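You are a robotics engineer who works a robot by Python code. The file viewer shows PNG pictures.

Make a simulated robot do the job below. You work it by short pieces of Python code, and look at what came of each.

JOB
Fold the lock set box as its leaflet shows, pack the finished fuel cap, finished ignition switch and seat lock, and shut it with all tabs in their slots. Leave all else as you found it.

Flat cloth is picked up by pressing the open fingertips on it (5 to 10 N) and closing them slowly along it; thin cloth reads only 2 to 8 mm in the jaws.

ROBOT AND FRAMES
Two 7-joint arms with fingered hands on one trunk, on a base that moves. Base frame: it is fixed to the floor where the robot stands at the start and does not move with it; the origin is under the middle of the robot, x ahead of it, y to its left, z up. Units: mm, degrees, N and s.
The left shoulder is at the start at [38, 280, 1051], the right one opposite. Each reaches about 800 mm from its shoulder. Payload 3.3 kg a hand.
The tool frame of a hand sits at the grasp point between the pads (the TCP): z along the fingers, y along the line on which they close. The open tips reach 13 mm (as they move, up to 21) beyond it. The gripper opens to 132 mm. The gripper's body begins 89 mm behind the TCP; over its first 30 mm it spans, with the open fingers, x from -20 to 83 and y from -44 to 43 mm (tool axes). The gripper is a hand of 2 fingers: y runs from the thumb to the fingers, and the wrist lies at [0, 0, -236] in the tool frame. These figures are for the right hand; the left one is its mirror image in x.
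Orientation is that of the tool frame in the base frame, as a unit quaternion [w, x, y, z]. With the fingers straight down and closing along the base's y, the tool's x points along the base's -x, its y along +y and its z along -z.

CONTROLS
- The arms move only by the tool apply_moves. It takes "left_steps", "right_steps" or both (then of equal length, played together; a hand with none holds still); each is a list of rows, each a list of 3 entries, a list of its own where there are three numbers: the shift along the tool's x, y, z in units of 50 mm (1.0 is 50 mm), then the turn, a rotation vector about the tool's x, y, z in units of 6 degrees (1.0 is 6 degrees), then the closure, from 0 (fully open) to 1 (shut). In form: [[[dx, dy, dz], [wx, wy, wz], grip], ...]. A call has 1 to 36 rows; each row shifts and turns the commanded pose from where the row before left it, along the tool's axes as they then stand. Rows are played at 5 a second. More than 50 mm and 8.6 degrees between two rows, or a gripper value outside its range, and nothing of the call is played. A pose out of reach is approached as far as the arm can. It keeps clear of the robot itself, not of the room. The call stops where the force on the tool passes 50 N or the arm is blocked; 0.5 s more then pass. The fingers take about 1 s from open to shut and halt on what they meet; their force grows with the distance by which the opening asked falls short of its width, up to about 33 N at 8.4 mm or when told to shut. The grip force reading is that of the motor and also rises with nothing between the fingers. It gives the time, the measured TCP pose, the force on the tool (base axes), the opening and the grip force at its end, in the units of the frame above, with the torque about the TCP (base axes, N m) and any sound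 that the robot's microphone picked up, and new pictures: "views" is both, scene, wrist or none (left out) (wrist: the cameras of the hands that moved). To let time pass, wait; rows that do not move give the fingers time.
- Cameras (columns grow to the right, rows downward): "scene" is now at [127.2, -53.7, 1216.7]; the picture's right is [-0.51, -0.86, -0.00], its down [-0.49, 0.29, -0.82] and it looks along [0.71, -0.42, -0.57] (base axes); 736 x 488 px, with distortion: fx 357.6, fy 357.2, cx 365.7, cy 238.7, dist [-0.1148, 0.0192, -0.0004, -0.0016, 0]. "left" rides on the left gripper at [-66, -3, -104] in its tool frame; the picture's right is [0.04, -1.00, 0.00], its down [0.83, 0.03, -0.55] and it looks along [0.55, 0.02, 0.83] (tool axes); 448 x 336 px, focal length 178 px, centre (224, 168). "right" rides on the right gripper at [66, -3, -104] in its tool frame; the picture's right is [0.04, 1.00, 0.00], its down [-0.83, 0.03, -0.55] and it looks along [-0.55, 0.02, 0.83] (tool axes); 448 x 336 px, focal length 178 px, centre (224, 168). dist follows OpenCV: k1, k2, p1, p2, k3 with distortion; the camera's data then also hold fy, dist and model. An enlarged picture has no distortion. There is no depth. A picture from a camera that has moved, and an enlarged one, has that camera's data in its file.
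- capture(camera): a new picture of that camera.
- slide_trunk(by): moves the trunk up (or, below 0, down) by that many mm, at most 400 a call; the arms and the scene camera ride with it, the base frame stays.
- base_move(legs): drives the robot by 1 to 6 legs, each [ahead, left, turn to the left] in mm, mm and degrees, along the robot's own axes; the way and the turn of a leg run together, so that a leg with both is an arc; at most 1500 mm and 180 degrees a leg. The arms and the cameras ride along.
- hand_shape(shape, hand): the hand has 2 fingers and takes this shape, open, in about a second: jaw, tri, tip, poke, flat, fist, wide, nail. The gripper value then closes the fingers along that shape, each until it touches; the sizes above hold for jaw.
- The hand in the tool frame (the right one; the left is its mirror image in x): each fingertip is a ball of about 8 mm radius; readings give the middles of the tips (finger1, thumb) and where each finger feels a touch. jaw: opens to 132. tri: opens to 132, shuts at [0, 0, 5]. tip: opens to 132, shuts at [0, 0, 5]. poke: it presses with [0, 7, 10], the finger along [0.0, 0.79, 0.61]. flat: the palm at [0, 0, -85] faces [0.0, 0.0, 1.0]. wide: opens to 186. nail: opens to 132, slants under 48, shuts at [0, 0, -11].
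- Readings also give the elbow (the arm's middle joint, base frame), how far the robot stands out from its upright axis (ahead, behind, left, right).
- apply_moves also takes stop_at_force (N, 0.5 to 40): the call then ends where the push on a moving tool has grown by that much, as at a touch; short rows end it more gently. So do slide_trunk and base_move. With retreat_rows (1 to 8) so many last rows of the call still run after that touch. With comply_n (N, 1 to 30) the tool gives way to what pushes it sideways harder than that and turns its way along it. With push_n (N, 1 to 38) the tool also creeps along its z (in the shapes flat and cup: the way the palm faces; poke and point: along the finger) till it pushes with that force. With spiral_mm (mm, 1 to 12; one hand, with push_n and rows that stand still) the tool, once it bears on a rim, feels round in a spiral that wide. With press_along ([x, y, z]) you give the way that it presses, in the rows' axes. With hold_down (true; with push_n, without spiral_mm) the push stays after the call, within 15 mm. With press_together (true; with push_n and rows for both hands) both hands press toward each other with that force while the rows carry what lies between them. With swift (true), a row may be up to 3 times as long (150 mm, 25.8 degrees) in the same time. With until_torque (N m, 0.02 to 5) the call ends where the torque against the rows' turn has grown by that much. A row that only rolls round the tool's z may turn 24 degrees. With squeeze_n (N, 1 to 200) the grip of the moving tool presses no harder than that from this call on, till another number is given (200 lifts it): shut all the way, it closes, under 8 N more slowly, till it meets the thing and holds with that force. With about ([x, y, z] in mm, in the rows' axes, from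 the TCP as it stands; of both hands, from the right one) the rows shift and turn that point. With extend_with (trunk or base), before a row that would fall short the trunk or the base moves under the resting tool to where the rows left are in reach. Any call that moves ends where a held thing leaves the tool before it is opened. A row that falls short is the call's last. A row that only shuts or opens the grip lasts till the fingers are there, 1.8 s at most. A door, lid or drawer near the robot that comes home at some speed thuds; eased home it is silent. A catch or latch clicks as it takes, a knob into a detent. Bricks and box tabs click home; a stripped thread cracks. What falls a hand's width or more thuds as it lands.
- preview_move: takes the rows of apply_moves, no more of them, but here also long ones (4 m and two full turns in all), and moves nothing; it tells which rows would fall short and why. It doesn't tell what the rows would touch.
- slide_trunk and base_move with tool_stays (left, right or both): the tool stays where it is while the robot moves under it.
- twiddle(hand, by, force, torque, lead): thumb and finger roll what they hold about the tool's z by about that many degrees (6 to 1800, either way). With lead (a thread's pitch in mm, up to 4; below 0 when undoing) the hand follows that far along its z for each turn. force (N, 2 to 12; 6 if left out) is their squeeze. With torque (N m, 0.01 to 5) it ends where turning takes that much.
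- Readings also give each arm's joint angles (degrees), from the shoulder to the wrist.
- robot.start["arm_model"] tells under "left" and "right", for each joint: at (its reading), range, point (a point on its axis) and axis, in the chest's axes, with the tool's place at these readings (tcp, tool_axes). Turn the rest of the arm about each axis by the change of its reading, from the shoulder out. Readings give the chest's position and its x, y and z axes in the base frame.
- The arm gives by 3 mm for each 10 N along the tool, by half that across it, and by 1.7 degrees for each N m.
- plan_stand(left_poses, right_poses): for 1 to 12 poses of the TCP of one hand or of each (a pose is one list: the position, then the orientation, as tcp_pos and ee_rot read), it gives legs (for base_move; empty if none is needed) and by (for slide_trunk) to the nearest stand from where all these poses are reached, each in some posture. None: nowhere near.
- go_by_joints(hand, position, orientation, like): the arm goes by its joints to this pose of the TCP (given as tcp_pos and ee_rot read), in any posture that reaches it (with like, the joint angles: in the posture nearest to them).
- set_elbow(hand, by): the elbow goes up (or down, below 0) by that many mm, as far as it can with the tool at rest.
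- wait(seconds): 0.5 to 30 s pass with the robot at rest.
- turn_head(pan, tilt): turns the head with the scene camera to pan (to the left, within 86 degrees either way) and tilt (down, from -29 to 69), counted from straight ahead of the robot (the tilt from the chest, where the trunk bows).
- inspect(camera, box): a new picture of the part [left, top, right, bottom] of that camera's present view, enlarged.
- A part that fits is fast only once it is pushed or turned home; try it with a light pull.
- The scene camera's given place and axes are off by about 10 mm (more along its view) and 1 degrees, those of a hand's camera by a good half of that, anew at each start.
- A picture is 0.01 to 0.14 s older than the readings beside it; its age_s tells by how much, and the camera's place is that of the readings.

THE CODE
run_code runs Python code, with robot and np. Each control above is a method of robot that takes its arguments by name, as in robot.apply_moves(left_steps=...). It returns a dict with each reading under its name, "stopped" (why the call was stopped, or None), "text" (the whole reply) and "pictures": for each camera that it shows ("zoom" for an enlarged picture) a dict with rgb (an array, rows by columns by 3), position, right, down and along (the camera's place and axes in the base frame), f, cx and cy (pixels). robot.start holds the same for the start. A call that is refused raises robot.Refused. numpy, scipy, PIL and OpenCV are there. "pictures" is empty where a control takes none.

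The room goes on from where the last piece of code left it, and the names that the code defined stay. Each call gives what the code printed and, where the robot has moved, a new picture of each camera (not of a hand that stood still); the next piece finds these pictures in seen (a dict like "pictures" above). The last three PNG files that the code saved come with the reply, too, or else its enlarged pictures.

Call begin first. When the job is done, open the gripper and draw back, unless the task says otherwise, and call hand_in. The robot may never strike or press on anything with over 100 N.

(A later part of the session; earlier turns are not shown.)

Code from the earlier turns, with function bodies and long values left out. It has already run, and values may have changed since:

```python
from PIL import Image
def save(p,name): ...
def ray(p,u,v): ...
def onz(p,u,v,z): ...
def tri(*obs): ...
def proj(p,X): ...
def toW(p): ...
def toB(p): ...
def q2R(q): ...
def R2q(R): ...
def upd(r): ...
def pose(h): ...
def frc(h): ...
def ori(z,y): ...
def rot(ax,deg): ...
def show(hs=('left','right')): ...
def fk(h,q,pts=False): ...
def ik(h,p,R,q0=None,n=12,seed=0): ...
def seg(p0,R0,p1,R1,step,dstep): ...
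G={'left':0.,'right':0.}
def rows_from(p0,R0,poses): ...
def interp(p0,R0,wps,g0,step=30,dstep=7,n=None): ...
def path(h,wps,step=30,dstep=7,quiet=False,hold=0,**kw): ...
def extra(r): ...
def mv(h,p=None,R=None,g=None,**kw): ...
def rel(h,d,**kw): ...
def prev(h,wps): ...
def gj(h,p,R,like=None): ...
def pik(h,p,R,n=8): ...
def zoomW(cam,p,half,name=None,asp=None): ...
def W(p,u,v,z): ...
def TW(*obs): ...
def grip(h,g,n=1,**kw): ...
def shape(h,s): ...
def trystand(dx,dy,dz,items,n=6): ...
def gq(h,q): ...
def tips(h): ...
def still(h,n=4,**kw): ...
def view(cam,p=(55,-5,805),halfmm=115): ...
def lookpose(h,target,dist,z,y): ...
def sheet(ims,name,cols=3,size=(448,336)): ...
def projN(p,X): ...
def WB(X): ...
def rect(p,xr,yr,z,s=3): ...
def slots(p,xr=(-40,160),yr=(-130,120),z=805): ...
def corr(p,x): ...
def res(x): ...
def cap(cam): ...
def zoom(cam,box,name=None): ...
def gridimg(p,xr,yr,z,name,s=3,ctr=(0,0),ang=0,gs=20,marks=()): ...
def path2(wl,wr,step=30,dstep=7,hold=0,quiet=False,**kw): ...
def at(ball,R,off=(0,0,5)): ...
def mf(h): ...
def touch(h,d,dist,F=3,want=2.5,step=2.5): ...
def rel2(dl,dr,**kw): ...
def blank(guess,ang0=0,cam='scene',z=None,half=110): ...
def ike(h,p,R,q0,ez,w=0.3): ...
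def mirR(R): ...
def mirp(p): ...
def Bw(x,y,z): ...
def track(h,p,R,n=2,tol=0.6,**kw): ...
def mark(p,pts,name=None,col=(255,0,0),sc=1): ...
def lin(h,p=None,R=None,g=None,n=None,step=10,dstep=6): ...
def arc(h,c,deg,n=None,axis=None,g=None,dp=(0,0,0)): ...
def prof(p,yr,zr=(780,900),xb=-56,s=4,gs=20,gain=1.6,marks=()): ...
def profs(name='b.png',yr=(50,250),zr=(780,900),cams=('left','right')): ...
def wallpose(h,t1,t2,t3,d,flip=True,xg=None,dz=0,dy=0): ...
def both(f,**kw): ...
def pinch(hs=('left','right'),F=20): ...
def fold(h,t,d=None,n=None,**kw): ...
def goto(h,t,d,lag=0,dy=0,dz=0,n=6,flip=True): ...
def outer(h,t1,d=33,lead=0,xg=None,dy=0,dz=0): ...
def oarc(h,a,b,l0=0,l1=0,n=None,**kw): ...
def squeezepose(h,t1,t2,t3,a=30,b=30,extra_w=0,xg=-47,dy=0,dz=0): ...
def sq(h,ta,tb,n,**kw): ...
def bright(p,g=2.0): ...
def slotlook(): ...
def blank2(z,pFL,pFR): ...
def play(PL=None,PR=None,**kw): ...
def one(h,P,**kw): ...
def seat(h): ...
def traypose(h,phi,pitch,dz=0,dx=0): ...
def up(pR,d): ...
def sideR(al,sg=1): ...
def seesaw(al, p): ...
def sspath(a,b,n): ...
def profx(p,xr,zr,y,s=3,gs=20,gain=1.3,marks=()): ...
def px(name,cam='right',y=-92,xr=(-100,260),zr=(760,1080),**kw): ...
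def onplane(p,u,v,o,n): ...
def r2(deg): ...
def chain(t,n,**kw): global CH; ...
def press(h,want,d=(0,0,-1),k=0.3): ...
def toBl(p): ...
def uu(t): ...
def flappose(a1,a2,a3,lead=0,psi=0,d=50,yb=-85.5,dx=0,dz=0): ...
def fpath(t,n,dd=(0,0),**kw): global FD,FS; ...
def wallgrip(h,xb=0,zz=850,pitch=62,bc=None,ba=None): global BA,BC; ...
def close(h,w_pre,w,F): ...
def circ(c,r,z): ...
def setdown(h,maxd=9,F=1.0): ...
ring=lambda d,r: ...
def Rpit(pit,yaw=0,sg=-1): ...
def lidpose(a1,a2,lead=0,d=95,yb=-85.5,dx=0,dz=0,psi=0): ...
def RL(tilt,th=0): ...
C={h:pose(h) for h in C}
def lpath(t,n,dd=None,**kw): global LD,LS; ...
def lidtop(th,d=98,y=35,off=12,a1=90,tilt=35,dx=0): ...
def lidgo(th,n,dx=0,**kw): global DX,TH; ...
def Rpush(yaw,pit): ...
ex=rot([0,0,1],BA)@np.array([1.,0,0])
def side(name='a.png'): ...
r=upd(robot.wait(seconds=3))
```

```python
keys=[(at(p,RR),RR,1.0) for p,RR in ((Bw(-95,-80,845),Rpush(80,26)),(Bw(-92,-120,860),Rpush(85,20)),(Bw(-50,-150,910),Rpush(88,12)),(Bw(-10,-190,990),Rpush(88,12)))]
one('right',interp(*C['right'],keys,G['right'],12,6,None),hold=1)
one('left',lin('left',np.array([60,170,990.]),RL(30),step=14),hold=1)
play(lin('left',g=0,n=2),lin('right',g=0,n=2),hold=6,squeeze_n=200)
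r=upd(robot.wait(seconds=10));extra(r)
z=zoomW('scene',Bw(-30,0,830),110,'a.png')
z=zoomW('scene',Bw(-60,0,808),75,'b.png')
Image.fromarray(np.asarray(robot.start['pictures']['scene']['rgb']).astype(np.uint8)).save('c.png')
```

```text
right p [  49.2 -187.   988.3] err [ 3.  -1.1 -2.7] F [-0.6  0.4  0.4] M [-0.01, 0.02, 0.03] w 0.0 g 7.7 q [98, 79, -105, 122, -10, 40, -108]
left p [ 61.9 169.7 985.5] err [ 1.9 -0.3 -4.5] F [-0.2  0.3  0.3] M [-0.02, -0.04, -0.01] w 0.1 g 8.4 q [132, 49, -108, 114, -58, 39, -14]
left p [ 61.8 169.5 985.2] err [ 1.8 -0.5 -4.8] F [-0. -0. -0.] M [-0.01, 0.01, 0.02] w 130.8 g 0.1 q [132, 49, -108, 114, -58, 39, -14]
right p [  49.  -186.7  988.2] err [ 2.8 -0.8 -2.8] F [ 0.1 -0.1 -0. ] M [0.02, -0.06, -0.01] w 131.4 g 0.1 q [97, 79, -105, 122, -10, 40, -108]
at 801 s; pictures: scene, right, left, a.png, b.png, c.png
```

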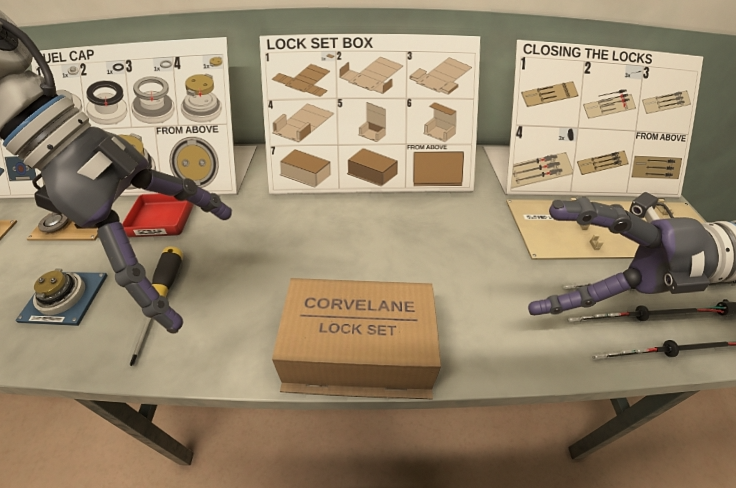

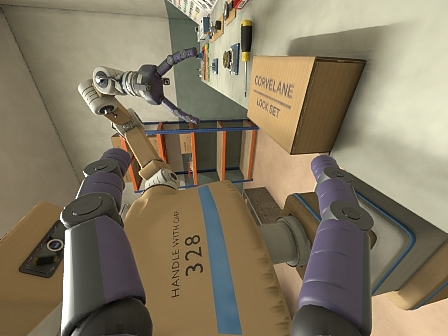

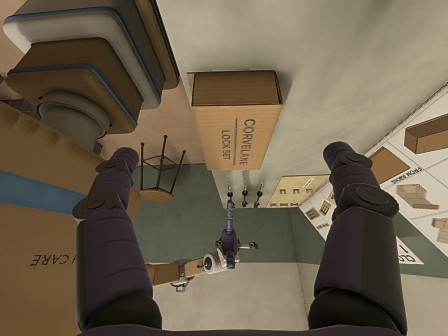

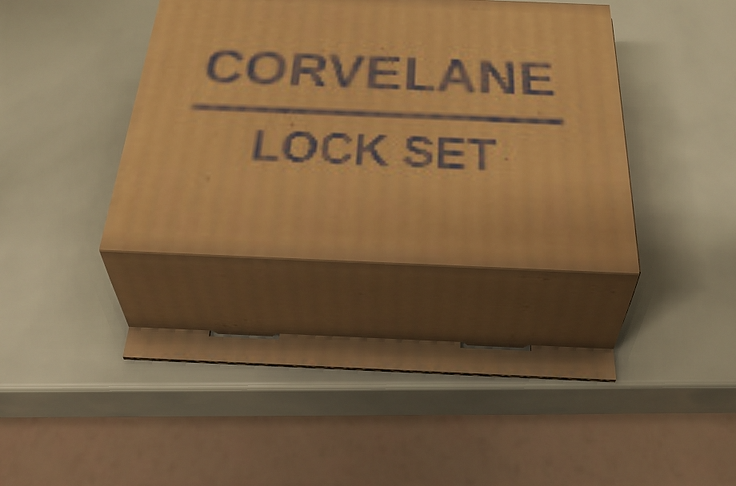

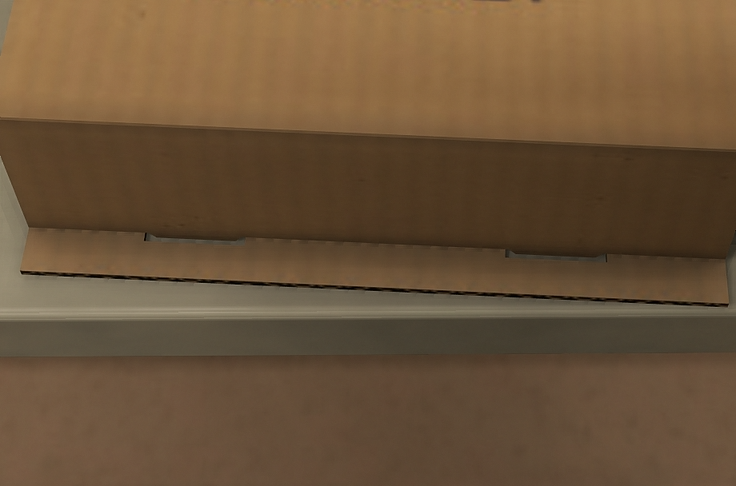

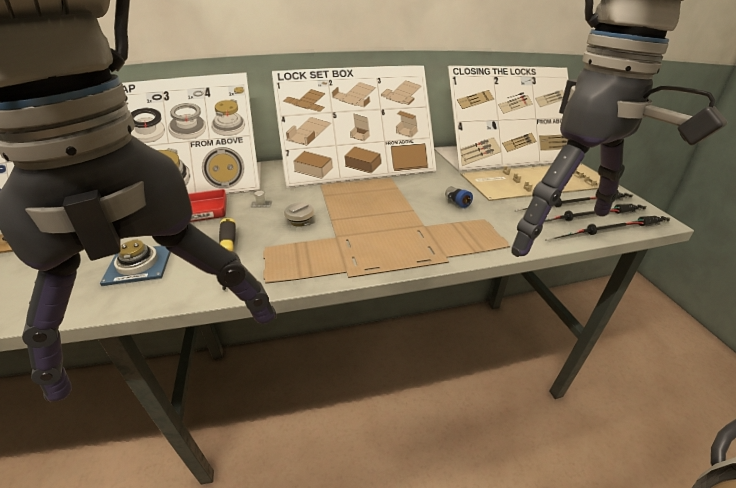

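Request:
hand_in()

```text
Handed in.
```

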